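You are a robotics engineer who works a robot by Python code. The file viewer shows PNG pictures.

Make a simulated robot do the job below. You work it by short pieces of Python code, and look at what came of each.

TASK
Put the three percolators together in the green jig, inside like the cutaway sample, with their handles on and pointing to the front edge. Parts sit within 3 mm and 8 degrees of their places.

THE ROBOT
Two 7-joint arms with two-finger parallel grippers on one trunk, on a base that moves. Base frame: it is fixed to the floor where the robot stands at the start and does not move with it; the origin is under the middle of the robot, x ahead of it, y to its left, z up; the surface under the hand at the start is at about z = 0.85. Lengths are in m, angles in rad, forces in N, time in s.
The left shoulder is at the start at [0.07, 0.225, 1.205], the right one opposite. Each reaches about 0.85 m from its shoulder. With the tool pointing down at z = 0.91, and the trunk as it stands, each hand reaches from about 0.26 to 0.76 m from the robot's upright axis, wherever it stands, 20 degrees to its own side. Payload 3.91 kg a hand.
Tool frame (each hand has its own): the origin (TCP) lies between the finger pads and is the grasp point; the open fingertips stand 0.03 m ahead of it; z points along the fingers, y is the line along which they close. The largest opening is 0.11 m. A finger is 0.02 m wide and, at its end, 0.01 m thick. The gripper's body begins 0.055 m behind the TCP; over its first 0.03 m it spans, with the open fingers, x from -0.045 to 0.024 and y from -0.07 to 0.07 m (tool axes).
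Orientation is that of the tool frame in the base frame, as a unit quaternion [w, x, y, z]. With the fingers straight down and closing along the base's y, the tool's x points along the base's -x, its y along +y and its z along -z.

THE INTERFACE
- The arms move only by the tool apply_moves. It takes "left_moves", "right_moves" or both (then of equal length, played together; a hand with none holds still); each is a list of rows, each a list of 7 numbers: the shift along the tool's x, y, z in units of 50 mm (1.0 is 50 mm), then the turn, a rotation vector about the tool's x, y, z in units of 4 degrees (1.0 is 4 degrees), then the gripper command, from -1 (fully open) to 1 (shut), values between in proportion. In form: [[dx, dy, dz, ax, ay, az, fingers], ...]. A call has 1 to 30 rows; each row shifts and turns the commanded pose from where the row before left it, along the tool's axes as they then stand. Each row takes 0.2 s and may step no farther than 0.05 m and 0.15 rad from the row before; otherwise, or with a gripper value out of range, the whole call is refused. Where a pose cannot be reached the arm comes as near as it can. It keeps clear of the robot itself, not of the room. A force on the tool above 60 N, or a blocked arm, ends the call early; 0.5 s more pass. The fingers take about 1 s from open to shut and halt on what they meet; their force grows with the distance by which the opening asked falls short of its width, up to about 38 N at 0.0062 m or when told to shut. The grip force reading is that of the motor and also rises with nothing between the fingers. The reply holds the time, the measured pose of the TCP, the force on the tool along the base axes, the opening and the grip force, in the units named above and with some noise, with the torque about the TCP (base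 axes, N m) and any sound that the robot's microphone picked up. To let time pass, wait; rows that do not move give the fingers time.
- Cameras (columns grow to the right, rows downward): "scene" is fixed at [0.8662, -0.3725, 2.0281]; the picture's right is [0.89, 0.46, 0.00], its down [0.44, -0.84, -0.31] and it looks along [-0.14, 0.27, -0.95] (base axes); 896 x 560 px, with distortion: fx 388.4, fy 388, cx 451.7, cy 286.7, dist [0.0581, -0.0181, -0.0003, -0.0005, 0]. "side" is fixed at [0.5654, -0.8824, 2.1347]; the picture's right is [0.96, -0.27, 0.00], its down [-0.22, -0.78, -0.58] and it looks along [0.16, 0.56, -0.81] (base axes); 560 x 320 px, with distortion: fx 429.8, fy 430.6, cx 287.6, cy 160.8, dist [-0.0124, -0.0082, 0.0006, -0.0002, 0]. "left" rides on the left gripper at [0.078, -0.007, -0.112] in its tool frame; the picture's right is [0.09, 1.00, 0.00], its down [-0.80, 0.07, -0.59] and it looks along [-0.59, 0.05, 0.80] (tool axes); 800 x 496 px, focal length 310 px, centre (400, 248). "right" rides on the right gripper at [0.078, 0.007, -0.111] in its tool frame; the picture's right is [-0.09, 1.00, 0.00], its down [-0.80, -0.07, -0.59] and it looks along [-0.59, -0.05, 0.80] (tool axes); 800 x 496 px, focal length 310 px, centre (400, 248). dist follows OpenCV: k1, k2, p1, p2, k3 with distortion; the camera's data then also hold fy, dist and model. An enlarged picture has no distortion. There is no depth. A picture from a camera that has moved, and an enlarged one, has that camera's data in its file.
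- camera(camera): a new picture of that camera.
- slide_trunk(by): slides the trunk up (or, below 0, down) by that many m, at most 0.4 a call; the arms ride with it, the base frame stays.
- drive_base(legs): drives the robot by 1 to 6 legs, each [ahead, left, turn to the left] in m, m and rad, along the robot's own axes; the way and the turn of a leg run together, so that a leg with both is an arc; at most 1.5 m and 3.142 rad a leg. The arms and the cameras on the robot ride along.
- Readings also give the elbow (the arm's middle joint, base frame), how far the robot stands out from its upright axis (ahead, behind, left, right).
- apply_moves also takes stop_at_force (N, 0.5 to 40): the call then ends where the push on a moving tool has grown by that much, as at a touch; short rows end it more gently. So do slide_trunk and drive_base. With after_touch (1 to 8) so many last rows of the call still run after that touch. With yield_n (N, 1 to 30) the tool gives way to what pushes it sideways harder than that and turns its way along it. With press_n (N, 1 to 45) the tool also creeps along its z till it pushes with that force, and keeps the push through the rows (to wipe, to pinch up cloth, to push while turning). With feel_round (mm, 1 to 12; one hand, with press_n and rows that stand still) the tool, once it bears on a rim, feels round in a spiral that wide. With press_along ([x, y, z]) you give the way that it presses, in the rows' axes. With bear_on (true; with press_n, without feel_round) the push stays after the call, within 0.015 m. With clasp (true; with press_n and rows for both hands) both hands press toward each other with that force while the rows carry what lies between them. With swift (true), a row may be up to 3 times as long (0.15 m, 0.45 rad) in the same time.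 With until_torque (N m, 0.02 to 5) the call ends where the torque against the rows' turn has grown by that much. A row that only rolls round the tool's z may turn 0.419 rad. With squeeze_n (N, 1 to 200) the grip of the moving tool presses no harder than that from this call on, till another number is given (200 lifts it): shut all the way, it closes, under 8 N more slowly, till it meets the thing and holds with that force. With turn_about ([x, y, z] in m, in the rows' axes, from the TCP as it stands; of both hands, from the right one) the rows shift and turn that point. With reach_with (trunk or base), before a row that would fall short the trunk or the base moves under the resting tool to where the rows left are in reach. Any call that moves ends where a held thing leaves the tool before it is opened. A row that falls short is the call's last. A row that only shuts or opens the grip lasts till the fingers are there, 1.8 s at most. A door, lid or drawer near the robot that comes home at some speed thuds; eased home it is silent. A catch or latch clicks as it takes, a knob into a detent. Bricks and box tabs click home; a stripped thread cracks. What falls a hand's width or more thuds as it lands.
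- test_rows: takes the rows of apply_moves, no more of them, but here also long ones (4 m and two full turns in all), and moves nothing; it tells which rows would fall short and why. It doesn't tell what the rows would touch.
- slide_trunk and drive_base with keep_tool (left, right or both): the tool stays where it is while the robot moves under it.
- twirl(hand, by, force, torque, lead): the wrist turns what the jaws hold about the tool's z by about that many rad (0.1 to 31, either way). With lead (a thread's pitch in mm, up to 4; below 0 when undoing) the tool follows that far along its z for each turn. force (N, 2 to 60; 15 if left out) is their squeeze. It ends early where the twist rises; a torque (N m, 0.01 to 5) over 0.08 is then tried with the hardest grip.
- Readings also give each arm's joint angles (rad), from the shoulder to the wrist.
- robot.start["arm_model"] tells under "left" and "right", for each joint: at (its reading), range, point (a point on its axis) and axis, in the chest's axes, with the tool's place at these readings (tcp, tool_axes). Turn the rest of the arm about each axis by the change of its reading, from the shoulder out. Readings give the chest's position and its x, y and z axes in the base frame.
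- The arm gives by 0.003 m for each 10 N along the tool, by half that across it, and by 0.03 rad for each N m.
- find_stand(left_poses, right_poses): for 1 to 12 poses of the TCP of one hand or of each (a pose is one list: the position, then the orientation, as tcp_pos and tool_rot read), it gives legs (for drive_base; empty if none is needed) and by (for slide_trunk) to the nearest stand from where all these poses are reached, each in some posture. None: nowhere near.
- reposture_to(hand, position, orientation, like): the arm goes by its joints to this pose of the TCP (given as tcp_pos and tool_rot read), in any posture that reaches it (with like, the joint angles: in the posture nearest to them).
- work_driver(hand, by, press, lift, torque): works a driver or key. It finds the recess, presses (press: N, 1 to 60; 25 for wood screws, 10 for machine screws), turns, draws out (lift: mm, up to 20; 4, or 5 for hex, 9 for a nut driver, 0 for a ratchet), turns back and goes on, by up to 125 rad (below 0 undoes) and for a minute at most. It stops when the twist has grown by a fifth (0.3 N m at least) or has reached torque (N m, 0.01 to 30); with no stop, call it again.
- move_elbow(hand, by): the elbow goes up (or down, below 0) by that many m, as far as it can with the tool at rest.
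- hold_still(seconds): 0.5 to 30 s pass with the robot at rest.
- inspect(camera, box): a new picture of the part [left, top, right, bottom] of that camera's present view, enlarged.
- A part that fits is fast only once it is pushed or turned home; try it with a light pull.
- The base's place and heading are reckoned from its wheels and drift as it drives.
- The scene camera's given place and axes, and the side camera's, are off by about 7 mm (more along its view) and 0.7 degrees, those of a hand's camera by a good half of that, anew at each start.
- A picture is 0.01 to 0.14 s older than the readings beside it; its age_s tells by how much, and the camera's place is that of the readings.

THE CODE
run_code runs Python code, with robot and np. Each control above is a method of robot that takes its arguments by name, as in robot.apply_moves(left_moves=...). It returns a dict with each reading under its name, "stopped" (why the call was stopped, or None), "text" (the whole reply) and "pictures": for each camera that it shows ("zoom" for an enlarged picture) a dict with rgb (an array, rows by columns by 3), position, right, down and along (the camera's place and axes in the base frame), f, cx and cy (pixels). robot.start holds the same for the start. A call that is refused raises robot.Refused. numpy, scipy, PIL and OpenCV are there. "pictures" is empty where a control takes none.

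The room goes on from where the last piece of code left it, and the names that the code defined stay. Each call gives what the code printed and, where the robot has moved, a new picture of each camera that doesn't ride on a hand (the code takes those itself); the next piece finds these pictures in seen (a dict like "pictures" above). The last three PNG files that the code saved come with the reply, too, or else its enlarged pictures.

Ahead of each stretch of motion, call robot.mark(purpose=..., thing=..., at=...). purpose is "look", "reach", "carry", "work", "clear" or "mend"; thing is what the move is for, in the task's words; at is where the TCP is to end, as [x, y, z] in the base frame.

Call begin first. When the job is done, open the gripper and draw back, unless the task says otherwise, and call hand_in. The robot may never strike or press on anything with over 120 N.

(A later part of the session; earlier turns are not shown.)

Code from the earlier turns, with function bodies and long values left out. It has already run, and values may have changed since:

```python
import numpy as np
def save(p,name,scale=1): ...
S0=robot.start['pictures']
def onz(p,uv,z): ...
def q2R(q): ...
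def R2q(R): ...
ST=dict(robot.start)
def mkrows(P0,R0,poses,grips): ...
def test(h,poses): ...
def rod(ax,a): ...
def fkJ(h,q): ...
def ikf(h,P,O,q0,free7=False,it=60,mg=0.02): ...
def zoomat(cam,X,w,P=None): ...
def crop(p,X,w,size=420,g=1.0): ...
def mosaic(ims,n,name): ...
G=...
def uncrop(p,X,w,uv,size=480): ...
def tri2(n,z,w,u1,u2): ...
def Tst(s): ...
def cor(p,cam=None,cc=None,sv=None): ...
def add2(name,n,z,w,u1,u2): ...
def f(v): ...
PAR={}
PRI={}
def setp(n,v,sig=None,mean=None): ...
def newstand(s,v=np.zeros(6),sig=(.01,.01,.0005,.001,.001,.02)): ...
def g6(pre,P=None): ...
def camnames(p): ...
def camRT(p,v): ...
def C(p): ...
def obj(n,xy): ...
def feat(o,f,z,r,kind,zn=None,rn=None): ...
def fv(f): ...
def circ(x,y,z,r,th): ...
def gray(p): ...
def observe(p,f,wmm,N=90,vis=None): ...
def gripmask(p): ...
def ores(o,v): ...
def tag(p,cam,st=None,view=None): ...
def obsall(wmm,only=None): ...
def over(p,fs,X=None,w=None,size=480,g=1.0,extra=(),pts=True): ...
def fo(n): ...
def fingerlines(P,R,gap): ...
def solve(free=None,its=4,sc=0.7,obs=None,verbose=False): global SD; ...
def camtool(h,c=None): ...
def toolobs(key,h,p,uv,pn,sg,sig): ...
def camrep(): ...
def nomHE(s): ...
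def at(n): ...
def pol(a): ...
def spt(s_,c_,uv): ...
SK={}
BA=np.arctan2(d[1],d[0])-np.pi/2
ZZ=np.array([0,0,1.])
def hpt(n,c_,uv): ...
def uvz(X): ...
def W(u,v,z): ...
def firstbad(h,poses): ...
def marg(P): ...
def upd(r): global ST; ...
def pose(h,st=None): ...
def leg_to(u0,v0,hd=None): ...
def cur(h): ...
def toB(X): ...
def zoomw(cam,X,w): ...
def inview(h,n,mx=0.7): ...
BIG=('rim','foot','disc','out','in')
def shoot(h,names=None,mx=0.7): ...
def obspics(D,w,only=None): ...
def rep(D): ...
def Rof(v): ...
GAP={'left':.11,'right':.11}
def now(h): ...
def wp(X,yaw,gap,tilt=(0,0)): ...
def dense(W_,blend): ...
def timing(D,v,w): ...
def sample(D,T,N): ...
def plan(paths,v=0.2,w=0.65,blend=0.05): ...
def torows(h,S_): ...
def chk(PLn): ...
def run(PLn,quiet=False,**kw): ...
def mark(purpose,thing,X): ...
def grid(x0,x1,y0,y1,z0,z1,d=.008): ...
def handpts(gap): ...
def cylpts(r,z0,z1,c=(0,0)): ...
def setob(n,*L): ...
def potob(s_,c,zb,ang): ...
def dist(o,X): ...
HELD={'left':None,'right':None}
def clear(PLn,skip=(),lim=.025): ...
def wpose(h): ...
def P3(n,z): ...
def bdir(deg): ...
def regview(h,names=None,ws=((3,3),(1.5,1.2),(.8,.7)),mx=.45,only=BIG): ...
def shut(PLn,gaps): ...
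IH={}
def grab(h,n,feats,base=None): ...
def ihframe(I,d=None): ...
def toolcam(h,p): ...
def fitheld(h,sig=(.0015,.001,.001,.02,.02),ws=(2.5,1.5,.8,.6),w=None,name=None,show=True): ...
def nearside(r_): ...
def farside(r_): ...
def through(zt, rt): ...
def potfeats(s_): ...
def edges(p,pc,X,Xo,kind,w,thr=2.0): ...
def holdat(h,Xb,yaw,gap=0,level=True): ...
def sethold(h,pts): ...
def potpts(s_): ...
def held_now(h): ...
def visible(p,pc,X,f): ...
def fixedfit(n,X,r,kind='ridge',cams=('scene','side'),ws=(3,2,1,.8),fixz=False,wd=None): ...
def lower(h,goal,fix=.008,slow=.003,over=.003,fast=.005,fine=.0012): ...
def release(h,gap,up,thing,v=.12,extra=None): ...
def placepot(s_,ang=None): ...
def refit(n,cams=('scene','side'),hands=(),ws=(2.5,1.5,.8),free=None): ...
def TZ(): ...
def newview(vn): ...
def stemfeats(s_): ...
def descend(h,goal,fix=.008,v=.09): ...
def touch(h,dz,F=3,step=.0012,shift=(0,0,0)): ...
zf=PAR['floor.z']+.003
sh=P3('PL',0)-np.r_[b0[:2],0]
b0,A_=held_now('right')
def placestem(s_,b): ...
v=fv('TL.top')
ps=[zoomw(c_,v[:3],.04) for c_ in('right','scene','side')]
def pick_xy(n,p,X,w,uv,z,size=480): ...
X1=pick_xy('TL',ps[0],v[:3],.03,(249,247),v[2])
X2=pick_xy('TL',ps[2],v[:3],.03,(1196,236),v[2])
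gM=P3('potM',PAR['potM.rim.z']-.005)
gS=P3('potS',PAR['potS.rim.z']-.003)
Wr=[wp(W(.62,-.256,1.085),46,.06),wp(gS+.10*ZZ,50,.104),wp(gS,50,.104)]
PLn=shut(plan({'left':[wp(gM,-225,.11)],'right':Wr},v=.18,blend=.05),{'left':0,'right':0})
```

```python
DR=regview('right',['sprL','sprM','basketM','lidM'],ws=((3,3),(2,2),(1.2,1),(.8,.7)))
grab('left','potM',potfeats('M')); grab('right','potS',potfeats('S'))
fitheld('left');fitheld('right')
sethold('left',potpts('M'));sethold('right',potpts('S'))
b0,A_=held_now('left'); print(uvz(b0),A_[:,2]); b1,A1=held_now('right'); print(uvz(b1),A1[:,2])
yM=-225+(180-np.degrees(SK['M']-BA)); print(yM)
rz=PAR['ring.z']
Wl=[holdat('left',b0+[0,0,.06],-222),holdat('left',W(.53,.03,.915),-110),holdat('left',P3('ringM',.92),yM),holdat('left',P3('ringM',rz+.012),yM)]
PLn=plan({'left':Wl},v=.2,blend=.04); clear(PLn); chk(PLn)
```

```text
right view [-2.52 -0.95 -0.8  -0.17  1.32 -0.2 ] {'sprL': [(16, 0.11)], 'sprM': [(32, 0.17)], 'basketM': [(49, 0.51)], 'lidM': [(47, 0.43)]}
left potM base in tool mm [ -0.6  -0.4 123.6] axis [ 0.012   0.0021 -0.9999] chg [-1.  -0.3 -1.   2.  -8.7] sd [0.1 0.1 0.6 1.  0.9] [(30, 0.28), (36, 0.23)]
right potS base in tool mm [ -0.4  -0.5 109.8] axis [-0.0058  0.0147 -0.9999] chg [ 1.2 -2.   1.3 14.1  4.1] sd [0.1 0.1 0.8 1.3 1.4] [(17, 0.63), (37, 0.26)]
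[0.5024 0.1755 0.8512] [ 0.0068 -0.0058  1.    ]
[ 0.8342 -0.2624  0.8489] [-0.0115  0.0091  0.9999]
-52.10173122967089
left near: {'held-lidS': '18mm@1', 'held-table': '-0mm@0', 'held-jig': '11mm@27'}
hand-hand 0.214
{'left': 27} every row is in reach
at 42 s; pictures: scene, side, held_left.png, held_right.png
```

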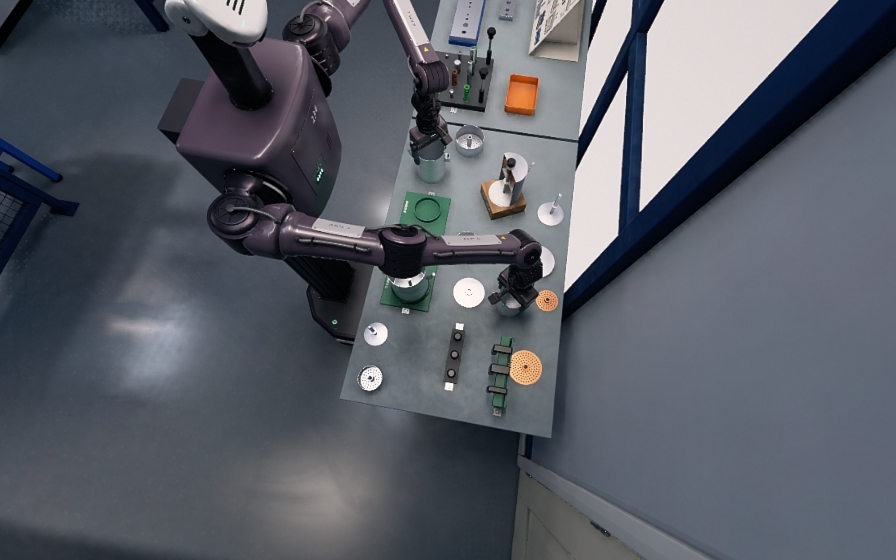

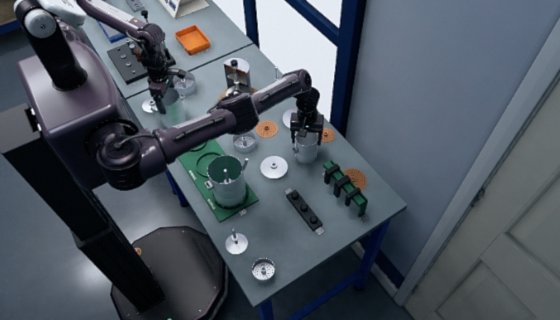

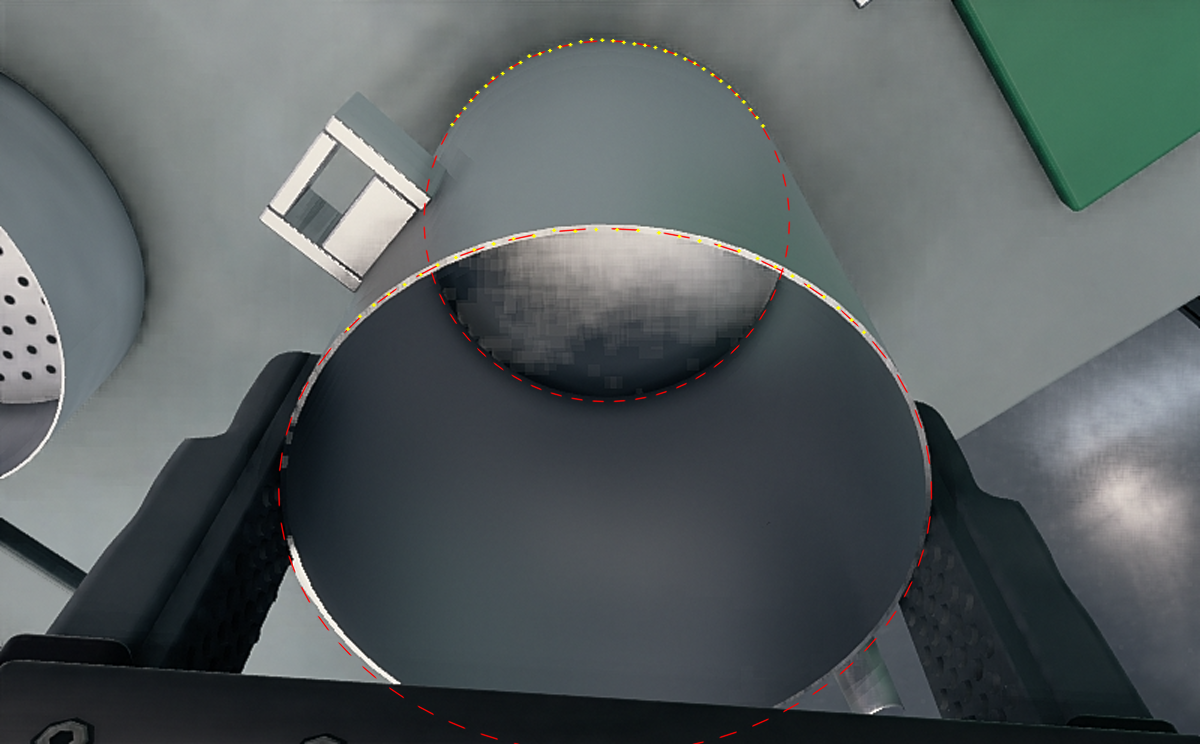

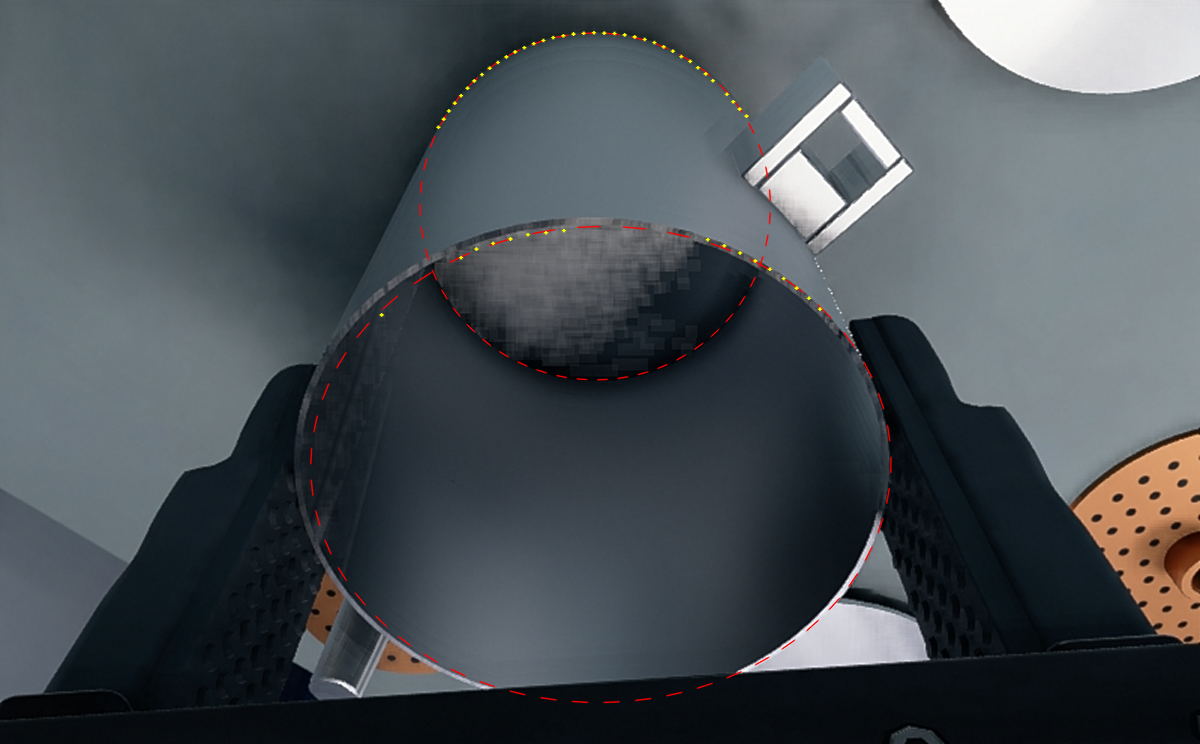

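```python
for h in('left','right'):
    IH[h]['feats']=IH[h]['feats'][1:]; IH[h]['d'][:]=0; fitheld(h,sig=(.002,.002,.0005,.002,.002),show=False)
sethold('left',potpts('M'));sethold('right',potpts('S'))
b0,A_=held_now('left')
Wl=[holdat('left',b0+[0,0,.06],-222),holdat('left',W(.53,.03,.915),-110),holdat('left',P3('ringM',.92),yM),holdat('left',P3('ringM',rz+.012),yM)]
PLn=plan({'left':Wl},v=.2,blend=.04)
mark('carry','middle pot',Wl[-1]); r=run(PLn)
save(ST['left_pic'],'l.png',1.3)
fitheld('left',sig=(.002,.001,.0003,.002,.002))
```

```text
left potM base in tool mm [ -0.4  -0.4 124.6] axis [ 0.0033 -0.0001 -1.    ] chg [-0.7 -0.3 -0.  -0.2  0. ] sd [0.1 0.1 0.5 2.  2. ] [(36, 0.43)]
right potS base in tool mm [ -0.2  -0.3 108.6] axis [-0.0016  0.0007 -1.    ] chg [ 1.4 -1.8  0.1  0.1 -0.1] sd [0.1 0.1 0.4 2.  2. ] [(37, 0.18)]
left uvz [ 0.5204 -0.1094  1.0097] err mm [1.1 1.1 0.9] deg [0.46 0.19 0.02] gap 0.0959 grip 22.5 F [-0.8, 0.1, -2.4] q [1.721, 0.223, -1.963, 2.032, -1.192, -0.028, 2.452]
t 48.7 stopped None ["left joints allow a turn about the tool's z of: [5.236, -0.524]"] chest z 1.349
left potM base in tool mm [ -0.   -0.2 124.4] axis [ 0.003 -0.    -1.   ] chg [ 0.3  0.2 -0.1  0.1  0.3] sd [0.1 0.1 0.3 2.  2. ] [(36, 0.2)]
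at 49 s; pictures: scene, side, l.png, held_left.png
```

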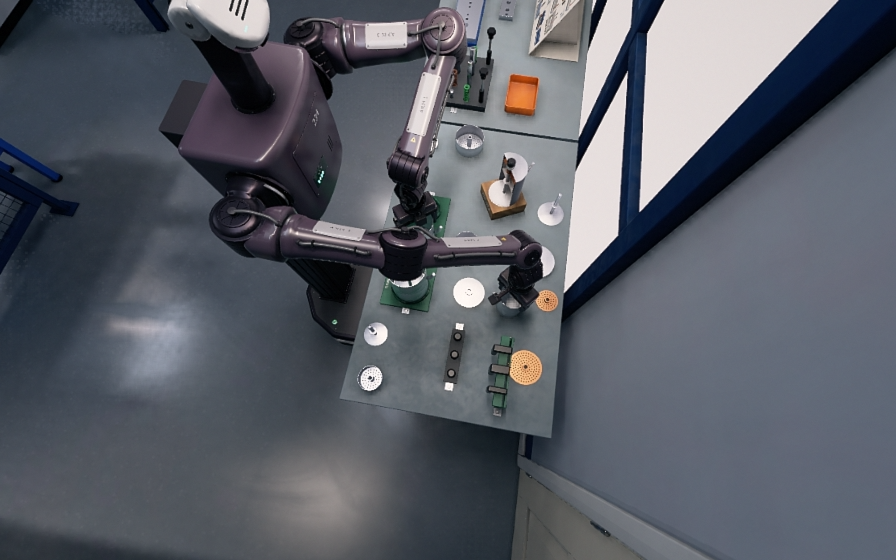

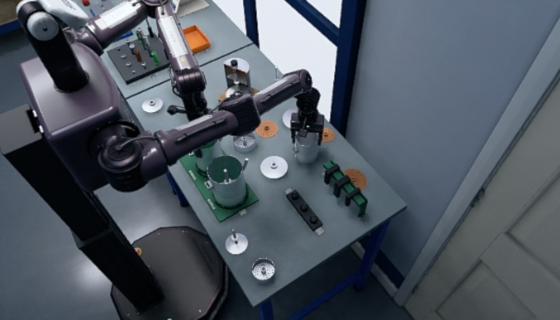

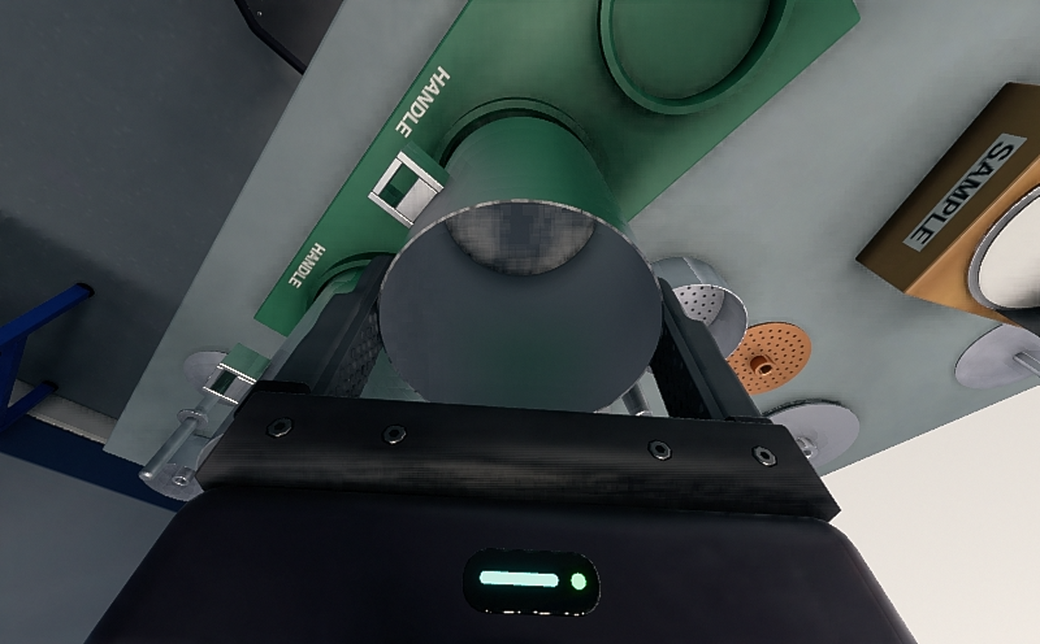

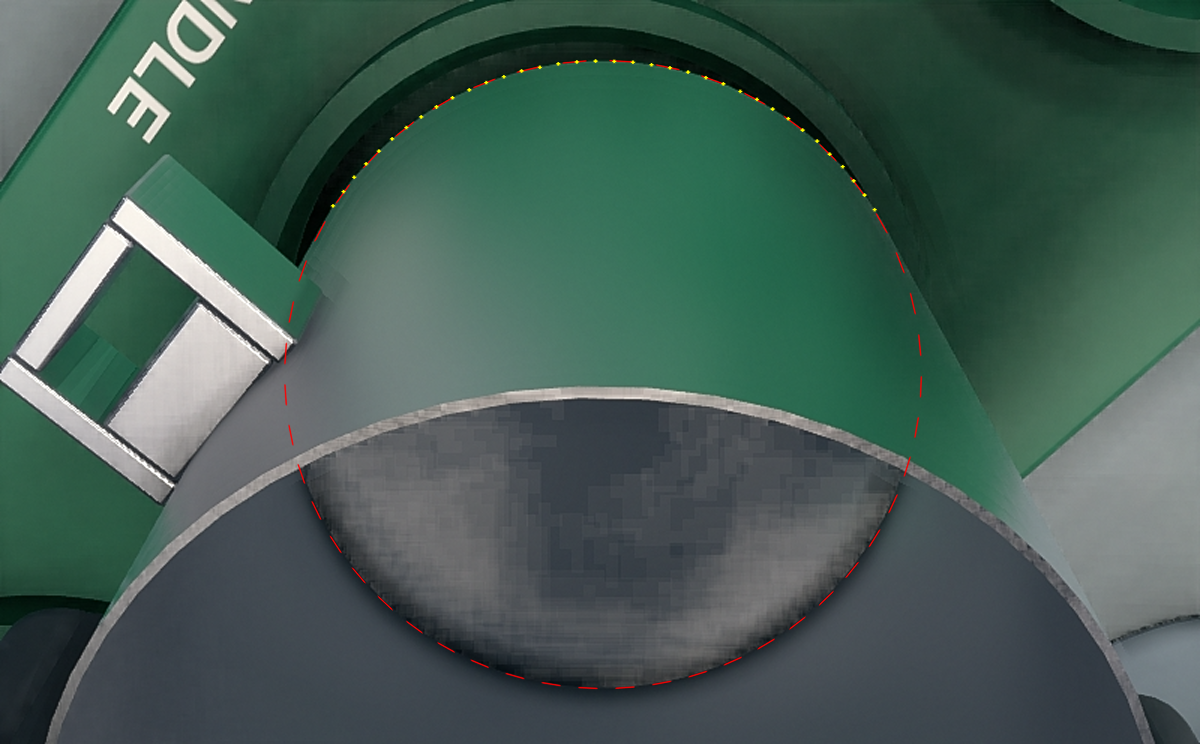

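```python
DL=regview('left',['ringM','ringS','sprM'],ws=((3,3),(2,2),(1.2,1),(.8,.7)))
b0,A_=held_now('left'); print('offset mm',(uvz(b0-P3('ringM',PAR['ring.z']))*1e3).round(1),'axis',uvz(A_[:,2]))
pc=C(IH['left']['pic']); Q=onz(pc,np.array([(133,241),(200,302),(106,428),(42,372)])/1.5,b0[2]+.13-.034); print([(uvz(q-b0)*1e3).round(1) for q in Q])
d=uvz(Q.mean(0)-b0); hd=np.degrees(np.arctan2(d[1],d[0]))%360; print('socket heading',hd, 'yaw now',np.degrees(now('left')[3]))
assert abs(hd-180)<3 and np.linalg.norm((b0-P3('ringM',0))[:2])<.005
g=holdat('left',P3('ringM',PAR['floor.z']),np.degrees(now('left')[3])+180-hd)
mark('carry','middle pot',g); r=run(lower('left',g),stop_at_force=4)
DL=regview('left',['ringM','ringS','sprM'],ws=((3,3),(2,2),(1.2,1),(.8,.7)))
b0,A_=held_now('left'); print('offset mm',(uvz(b0-P3('ringM',PAR['floor.z']))*1e3).round(1),'axis',uvz(A_[:,2]))
save(ST['left_pic'],'l.png',1.3)
```

```text
left view [ 0.81  0.36 -0.26  0.22  0.79 -0.23] {'ringM': [(26, 0.1), (24, 0.08)], 'ringS': [(37, 0.16), (46, 0.08)], 'sprM': [(17, 0.1)]}
offset mm [ 1.9  2.5 13.4] axis [-0.0007 -0.0039  1.    ]
[array([-62.6,   8.1,  96. ]), array([-55.5,   7.8,  96. ]), array([-55.2,  -7.4,  96. ]), array([-62.2,  -6.9,  96. ])]
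socket heading 179.6014302647842 yaw now -51.60722324739406
left uvz [ 0.519  -0.1129  0.9846] err mm [-0.4 -2.   2.7] deg [-0.43  0.23 -0.1 ] gap 0.0959 grip 23.1 F [1.0, -0.4, -1.3] q [1.679, 0.195, -2.007, 1.997, -1.155, -0.075, 2.44]
t 51.1 stopped stopped in row 10 (left hand): the force on the tool changed by as much as was asked; the commanded pose now lies on the row's line, as far along as the tool got ["left joints allow a turn about the tool's z of: [4.887, -0.698]", "stopped in row 10 (left hand): the force on the tool changed by as much as was asked; the commanded pose now lies on the row's line, as far along as the tool got"] chest z 1.3466
left view [ 0.54 -0.19 -0.97  1.23  0.38  0.3 ] {'ringM': [(27, 0.16), (24, 0.08)], 'ringS': [(35, 0.12), (45, 0.11)], 'sprM': [(16, 0.07)]}
offset mm [-0.2 -0.4  0.3] axis [-0.0024 -0.0045  1.    ]
at 51 s; pictures: scene, side, l.png
```

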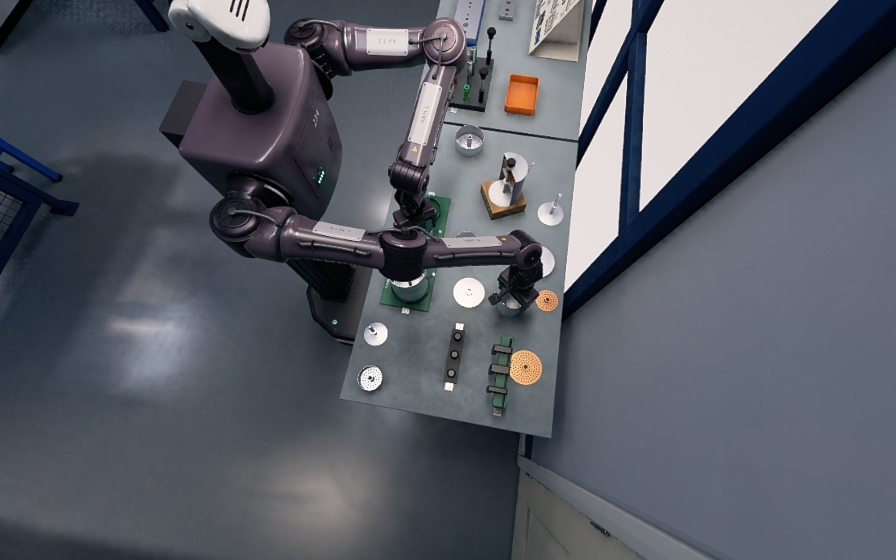

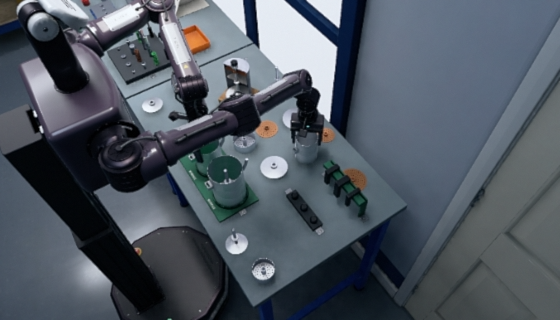

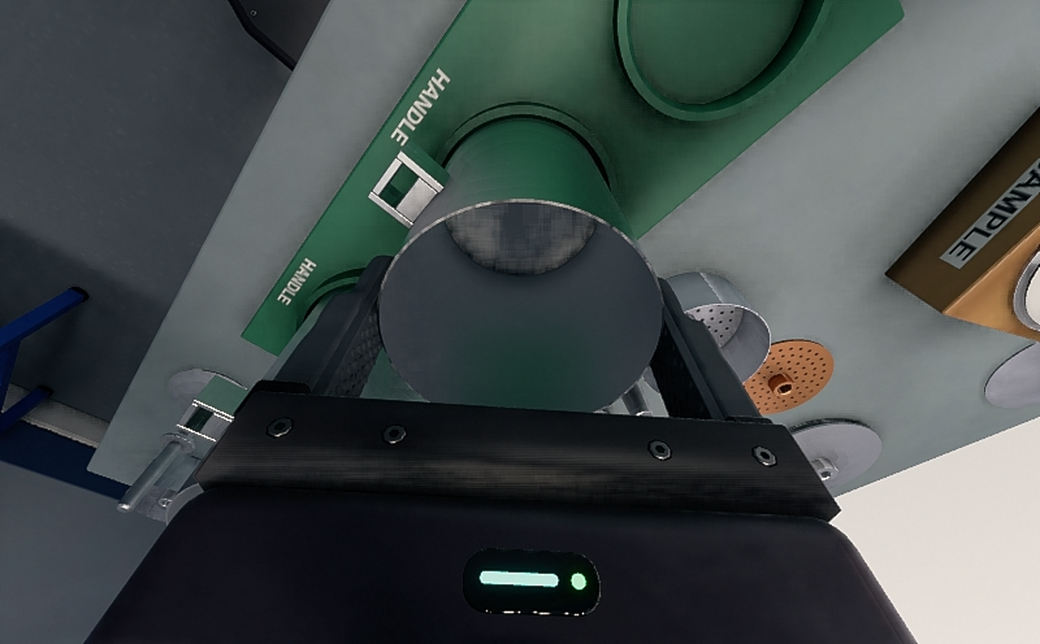

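```python
r=release('left',.11,.055,'middle pot'); placepot('M')
DL=regview('left',['ringM','ringS','sprM'],ws=((3,3),(2,2),(1.2,1),(.8,.7)))
ps=refit('PM',cams=(),hands=('left',),free=lambda k:k in('PM.x','PM.y')); print(uvz(P3('ringM',0)))
DR=regview('right',['sprL','sprM','basketM','lidM'],ws=((3,3),(2,2),(1.2,1),(.8,.7)))
b0,_=held_now('right'); yS=np.degrees(now('right')[3])+180-np.degrees(SK['S']-BA); print(yS)
Wr=[holdat('right',b0+[0,0,.075],yS),holdat('right',W(.70,-.09,.935),yS),holdat('right',W(.615,.018,.935),yS),holdat('right',P3('ringS',.92),yS),holdat('right',P3('ringS',rz+.012),yS)]
gB=P3('basketL',PAR['basketL.tube.z']+.012)
Wl=[wp(W(.54,.10,1.06),-60,.08),wp(gB+.11*ZZ,-75,.036),wp(gB,-75,.036)]
PLn=plan({'left':Wl,'right':Wr},v=.18,blend=.05); clear(PLn); chk(PLn)
mosaic([over(ps[0],fo('PM'))],1,'a1.png')
```

```text
left uvz [ 0.5199 -0.1118  1.0392] err mm [ 1.  0. -1.] deg [ 0.05 -0.1  -0.03] gap 0.1095 grip 0.0 F [-0.1, -0.8, 0.5] q [1.772, 0.241, -1.897, 2.073, -1.241, 0.037, 2.485]
t 53.1 stopped None ["left joints allow a turn about the tool's z of: [5.76, -0.524]"] chest z 1.3466
left view [-0.11 -0.94 -1.08  0.92 -0.03  0.23] {'ringM': [(30, 0.12), (32, 0.07)], 'ringS': [(38, 0.15), (47, 0.08)], 'sprM': [(15, 0.15)]}
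PM [ 0.5184 -0.1107  0.9905] [('left', 82, 0.42)]
[ 0.519  -0.1108  0.    ]
right view [-1.12 -1.2  -0.74  0.63  3.15 -0.11] {'sprL': [(17, 0.13)], 'sprM': [(33, 0.19)], 'basketM': [(48, 0.54)], 'lidM': [(47, 0.53)]}
409.77301245661465
left near: {'hand-PM': '20mm@2', 'hand-basketL': '-22mm@63', 'hand-nb': '4mm@59'}
right near: {'held-table': '-1mm@0', 'held-jig': '11mm@63'}
hand-hand 0.174
{'left': 63, 'right': 63} every row is in reach
at 53 s; pictures: scene, side, a1.png
```

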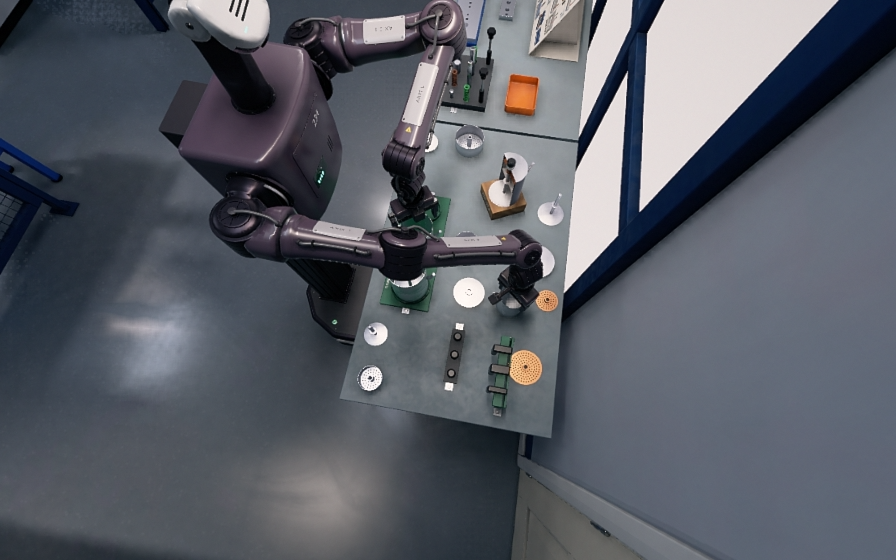

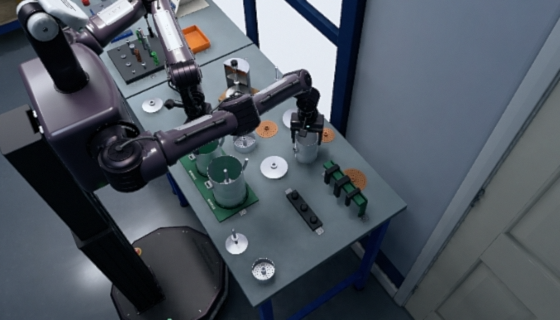

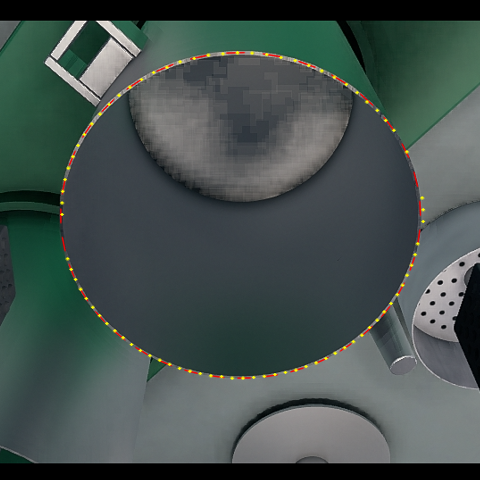

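```python
yS-=360
pcs=C(S0['scene']); print([uvz(onz(pcs,u,.87)) for u in[(425,101),(486,109),(481,101)]])
Wr=[holdat('right',b0+[0,0,.075],yS),holdat('right',W(.70,-.09,.935),yS),holdat('right',W(.615,.018,.935),yS),holdat('right',P3('ringS',.92),yS),holdat('right',P3('ringS',rz+.012),yS)]
Wl=[wp(W(.54,.10,1.06),-48,.08),wp(gB+.11*ZZ,-38,.036),wp(gB,-38,.036)]
PLn=plan({'left':Wl,'right':Wr},v=.18,blend=.05); clear(PLn); chk(PLn)
```

```text
[array([0.425 , 0.4562, 0.87  ]), array([0.6526, 0.4608, 0.87  ]), array([0.629 , 0.4932, 0.87  ])]
left near: {'hand-PM': '20mm@1', 'hand-basketL': '-21mm@18'}
right near: {'held-table': '-1mm@0', 'held-jig': '12mm@18'}
hand-hand 0.142
{'left': 18, 'right': 18} every row is in reach
at 53 s; pictures: scene, side
```

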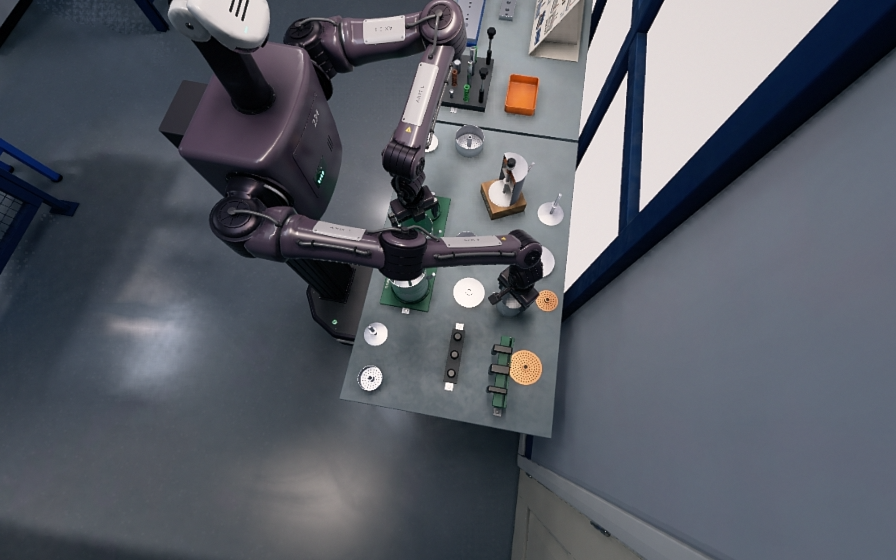

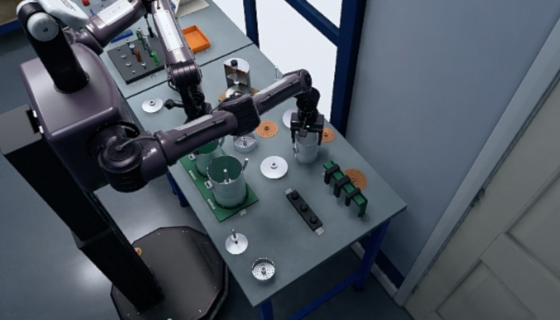

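```python
setob('nb',('b',.42,.66,.455,.7,.85,1.03),('b',.73,.86,.45,.6,.85,.89))
mark('carry','small pot',Wr[-1]); r=run(PLn)
save(ST['left_pic'],'l.png',1.3); save(ST['right_pic'],'r.png',1.3)
fitheld('right',sig=(.002,.001,.0003,.002,.002))
```

```text
left uvz [0.6138 0.3067 0.9058] err mm [-2.  -1.3 -2. ] deg [ 0.04 -0.36  0.14] gap 0.0369 grip 0.1 F [0.2, 0.1, -0.4] q [1.541, 1.206, -2.135, 1.578, -0.977, -0.01, 1.286]
right uvz [0.5189 0.0204 0.9918] err mm [ 0.3  1.7 -1. ] deg [ 0.21 -0.02 -0.07] gap 0.0796 grip 23.0 F [-0.3, 0.2, -2.5] q [1.648, -0.269, -1.93, 1.541, -1.192, 0.079, 2.503]
t 57.7 stopped None ["left joints allow a turn about the tool's z of: [4.363, -1.745]", "right joints allow a turn about the tool's z of: [0.524, -1.222]"] chest z 1.3469
right potS base in tool mm [ -0.2  -0.2 108.4] axis [-0.0019  0.0007 -1.    ] chg [-0.   0.2 -0.2 -0.   0.4] sd [0.1 0.1 0.3 2.  2. ] [(37, 0.26)]
at 58 s; pictures: scene, side, l.png, r.png, held_right.png
```

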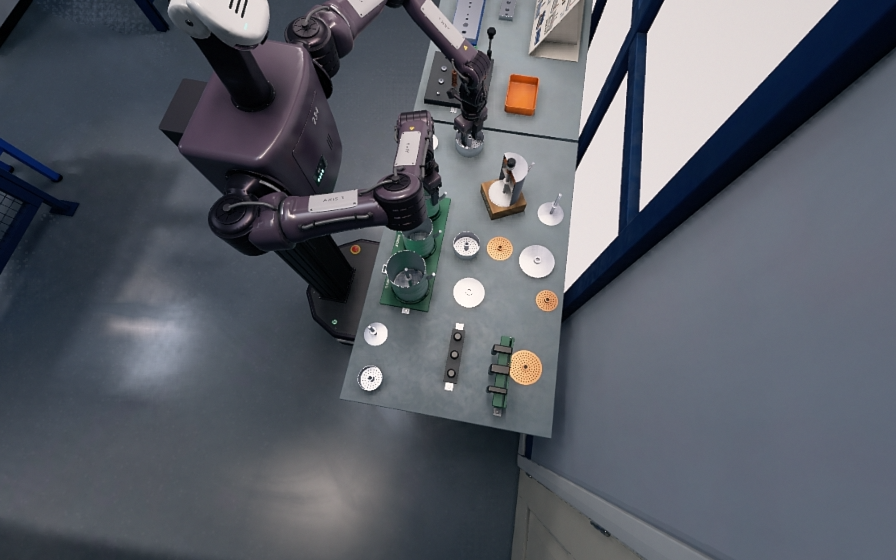

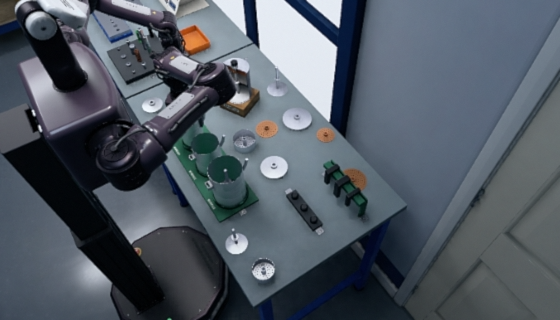

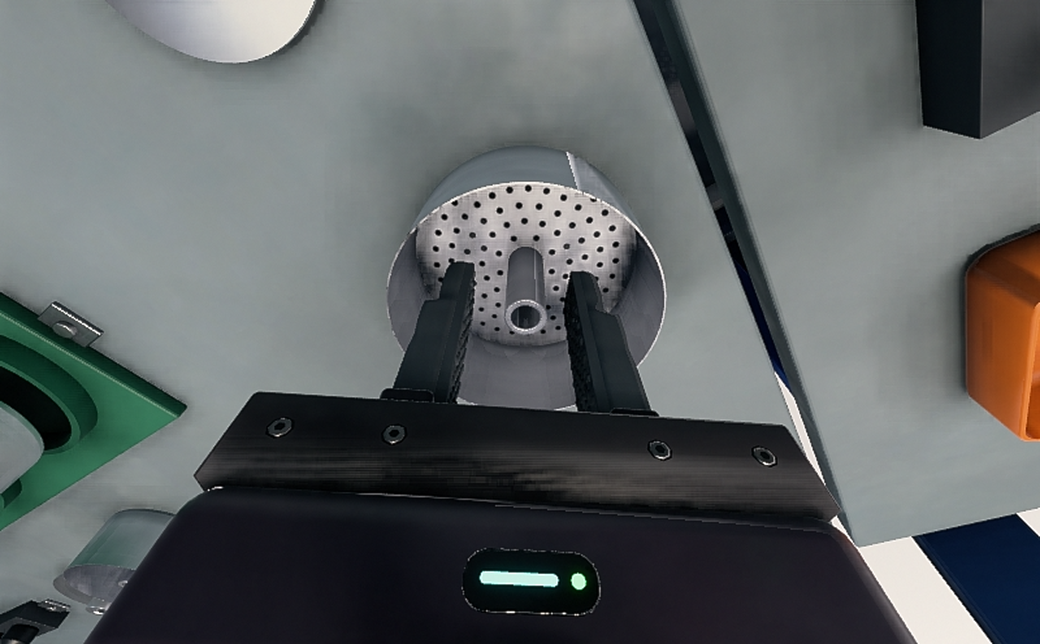

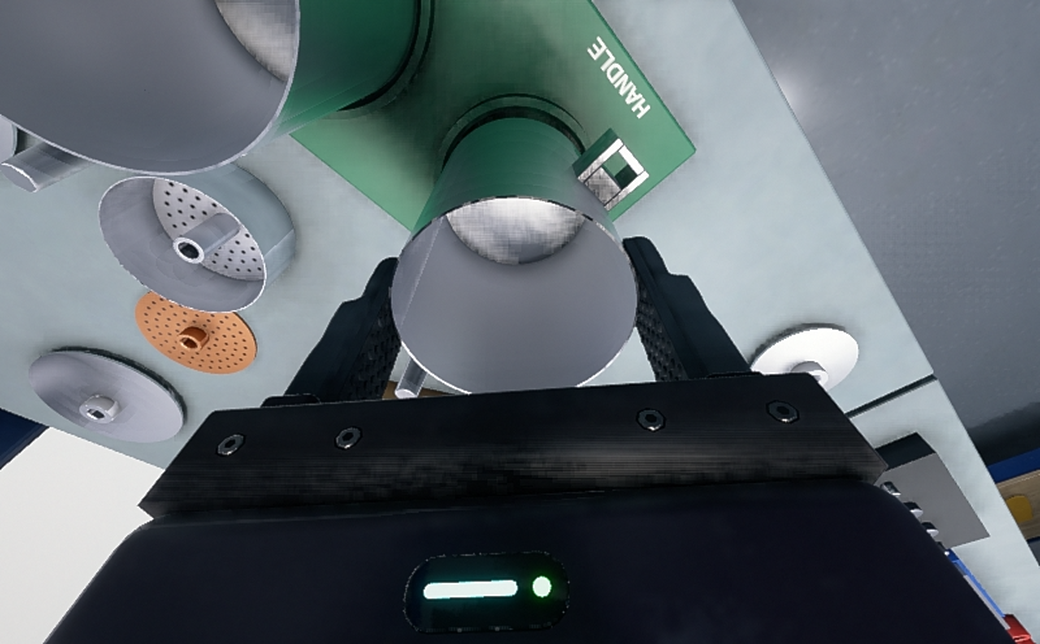

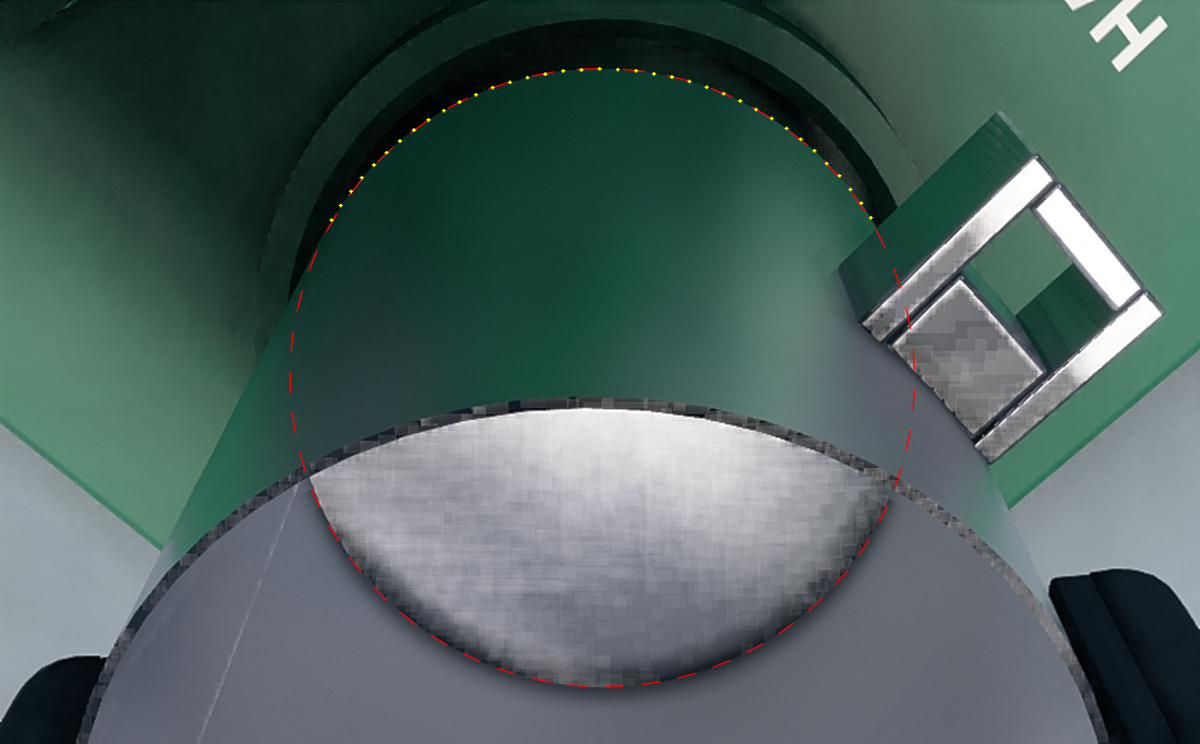

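```python
WS=((3,3),(2,2),(1.2,1),(.8,.7))
DR=regview('right',['ringS','basketM','sprM','PM'],ws=WS)
b0,A_=held_now('right'); print('offset mm',(uvz(b0-P3('ringS',PAR['ring.z']))*1e3).round(1),'axis',uvz(A_[:,2]))
pc=C(IH['right']['pic']); Q=onz(pc,np.array([(1032,208),(1118,312),(1046,374),(962,274)])/1.5,b0[2]+.11-.034); print([(uvz(q-b0)*1e3).round(1) for q in Q])
d=uvz(Q.mean(0)-b0); hd=np.degrees(np.arctan2(d[1],d[0]))%360; print('socket heading',hd)
assert abs(hd-180)<3 and np.linalg.norm((b0-P3('ringS',0))[:2])<.005
g=holdat('right',P3('ringS',PAR['floor.z']),np.degrees(now('right')[3])+180-hd)
mark('carry','small pot',g); r=run(lower('right',g),stop_at_force=4)
DR=regview('right',['ringS','basketM','sprM','PM'],ws=WS)
b0,A_=held_now('right'); print('offset mm',(uvz(b0-P3('ringS',PAR['floor.z']))*1e3).round(1),'axis',uvz(A_[:,2]))
save(ST['right_pic'],'r.png',1.3)
```

```text
right view [-1.17 -0.04 -1.02  1.58 -0.56 -0.91] {'ringS': [(28, 0.11), (26, 0.1)], 'basketM': [(86, 0.3)], 'sprM': [(23, 0.15)], 'PM': [(29, 0.28)]}
offset mm [ 0.6  0.  11.8] axis [-0.0003  0.0029  1.    ]
[array([-54.8,  -6. ,  76. ]), array([-54.8,   5.3,  76. ]), array([-47.7,   5.3,  76. ]), array([-47.8,  -6. ,  76. ])]
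socket heading 180.39008973570284
right uvz [0.5189 0.021  0.9673] err mm [0.3 2.4 1.4] deg [-0.11 -0.06 -0.09] gap 0.0796 grip 22.7 F [-0.2, -1.5, -1.4] q [1.597, -0.283, -1.972, 1.501, -1.162, 0.049, 2.489]
t 60.4 stopped stopped in row 11 (right hand): the force on the tool changed by as much as was asked; the commanded pose now lies on the row's line, as far along as the tool got ["right joints allow a turn about the tool's z of: [0.698, -1.047]", "stopped in row 11 (right hand): the force on the tool changed by as much as was asked; the commanded pose now lies on the row's line, as far along as the tool got"] chest z 1.3468
right view [-1.88  0.16 -2.08  2.33  0.46  0.31] {'ringS': [(26, 0.13), (21, 0.06)], 'basketM': [(73, 0.25)], 'sprM': [(13, 0.13)], 'PM': [(23, 0.38)]}
offset mm [ 0.5 -0.2  0. ] axis [0.0009 0.0028 1.    ]
at 60 s; pictures: scene, side, r.png
```

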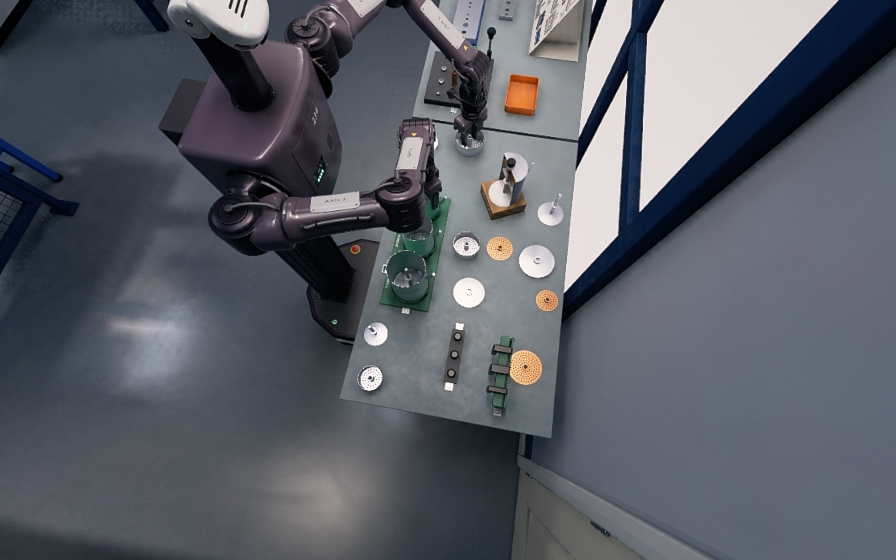

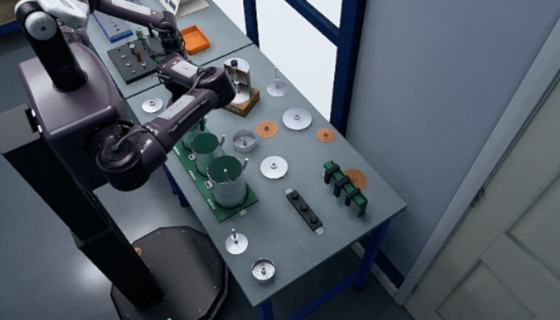

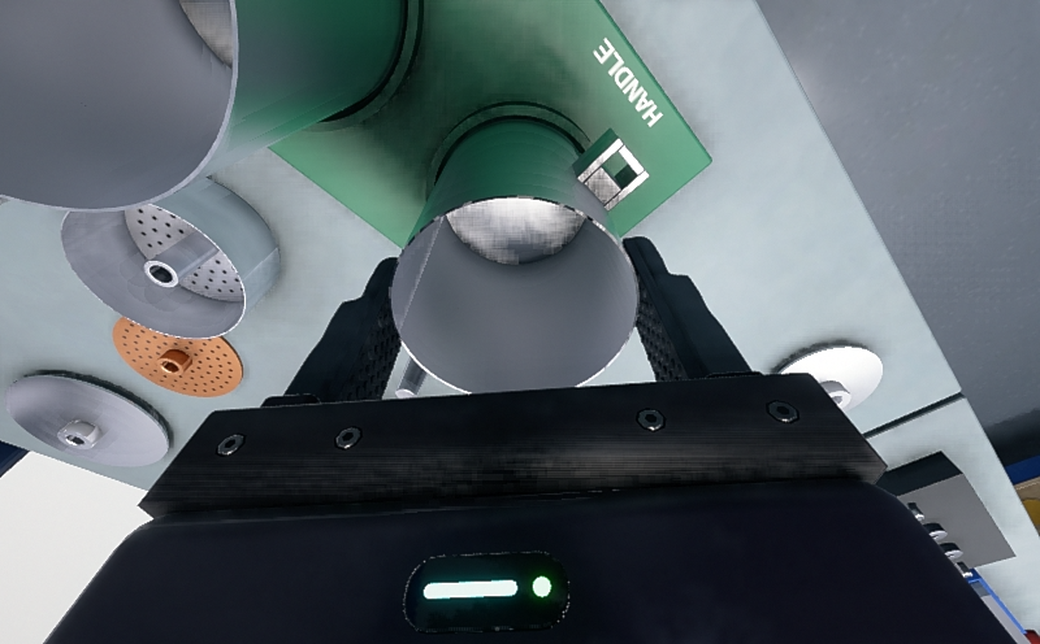

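```python
TUBE=BIG+('tube','bore')
DL=regview('left',['basketL','ringS','lidS'],ws=WS,only=TUBE)
P,R=wpose('left'); print('tube top in tool',(R.T@(P3('basketL',PAR['basketL.tube.z'])-P)*1e3).round(1))
gB=P3('basketL',PAR['basketL.tube.z']+.012)
s0=now('right'); s1=s0.copy(); s1[6]=.098; s2=s1.copy(); s2[2]+=.06; GAP['right']=.098
Sr=plan({'right':[s2]},v=.12)['right']; Sr=np.vstack([s1,Sr]); N=len(Sr)
l0=now('left'); l1=wp(gB,-38,.036); Sl=np.vstack([l0,(l0+l1)/2]+[l1]*(N-2)); Sl[3:,6]=0
mark('clear','small pot',s2); HELD['right']=None
r=run({'left':Sl,'right':Sr},squeeze_n=24); placepot('S')
DR=regview('right',['ringS','basketM','sprM','PM'],ws=WS)
ps=refit('PS',cams=(),hands=('right',),free=lambda k:k in('PS.x','PS.y')); print(uvz(P3('ringS',0)))
save(ST['left_pic'],'l.png',1.3)
```

```text
left view [ 0.1  -0.52  1.56 -2.13  1.97 -1.69] {'basketL': [(44, 1.86), (36, 0.45), (27, 0.25)], 'ringS': [], 'lidS': [(22, 0.18)]}
tube top in tool [-0.2  2.   8.5]
left uvz [0.6164 0.3088 0.9092] err mm [0.7 0.9 1.4] deg [-0.01 -0.04  0.04] gap 0.0149 grip 18.3 F [-1.4, 1.1, 0.3] q [1.546, 1.208, -2.129, 1.578, -0.988, -0.014, 1.285]
right uvz [0.5199 0.019  1.0279] err mm [ 0.7  0.2 -1. ] deg [-0.03 -0.01 -0.09] gap 0.0978 grip 0.1 F [-0.2, -0.5, 0.6] q [1.693, -0.239, -1.845, 1.58, -1.265, 0.113, 2.522]
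t 62.7 stopped None ["left joints allow a turn about the tool's z of: [4.363, -1.745]", "right joints allow a turn about the tool's z of: [0.524, -1.745]"] chest z 1.3469
right view [ 0.08 -0.25 -1.02  2.2   0.89  0.09] {'ringS': [(31, 0.16), (29, 0.09)], 'basketM': [(90, 0.28)], 'sprM': [(31, 0.14)], 'PM': [(38, 0.18)]}
PS [0.5192 0.0187 0.9703] [('right', 67, 0.3)]
[0.519  0.0189 0.    ]
at 63 s; pictures: scene, side, l.png
```

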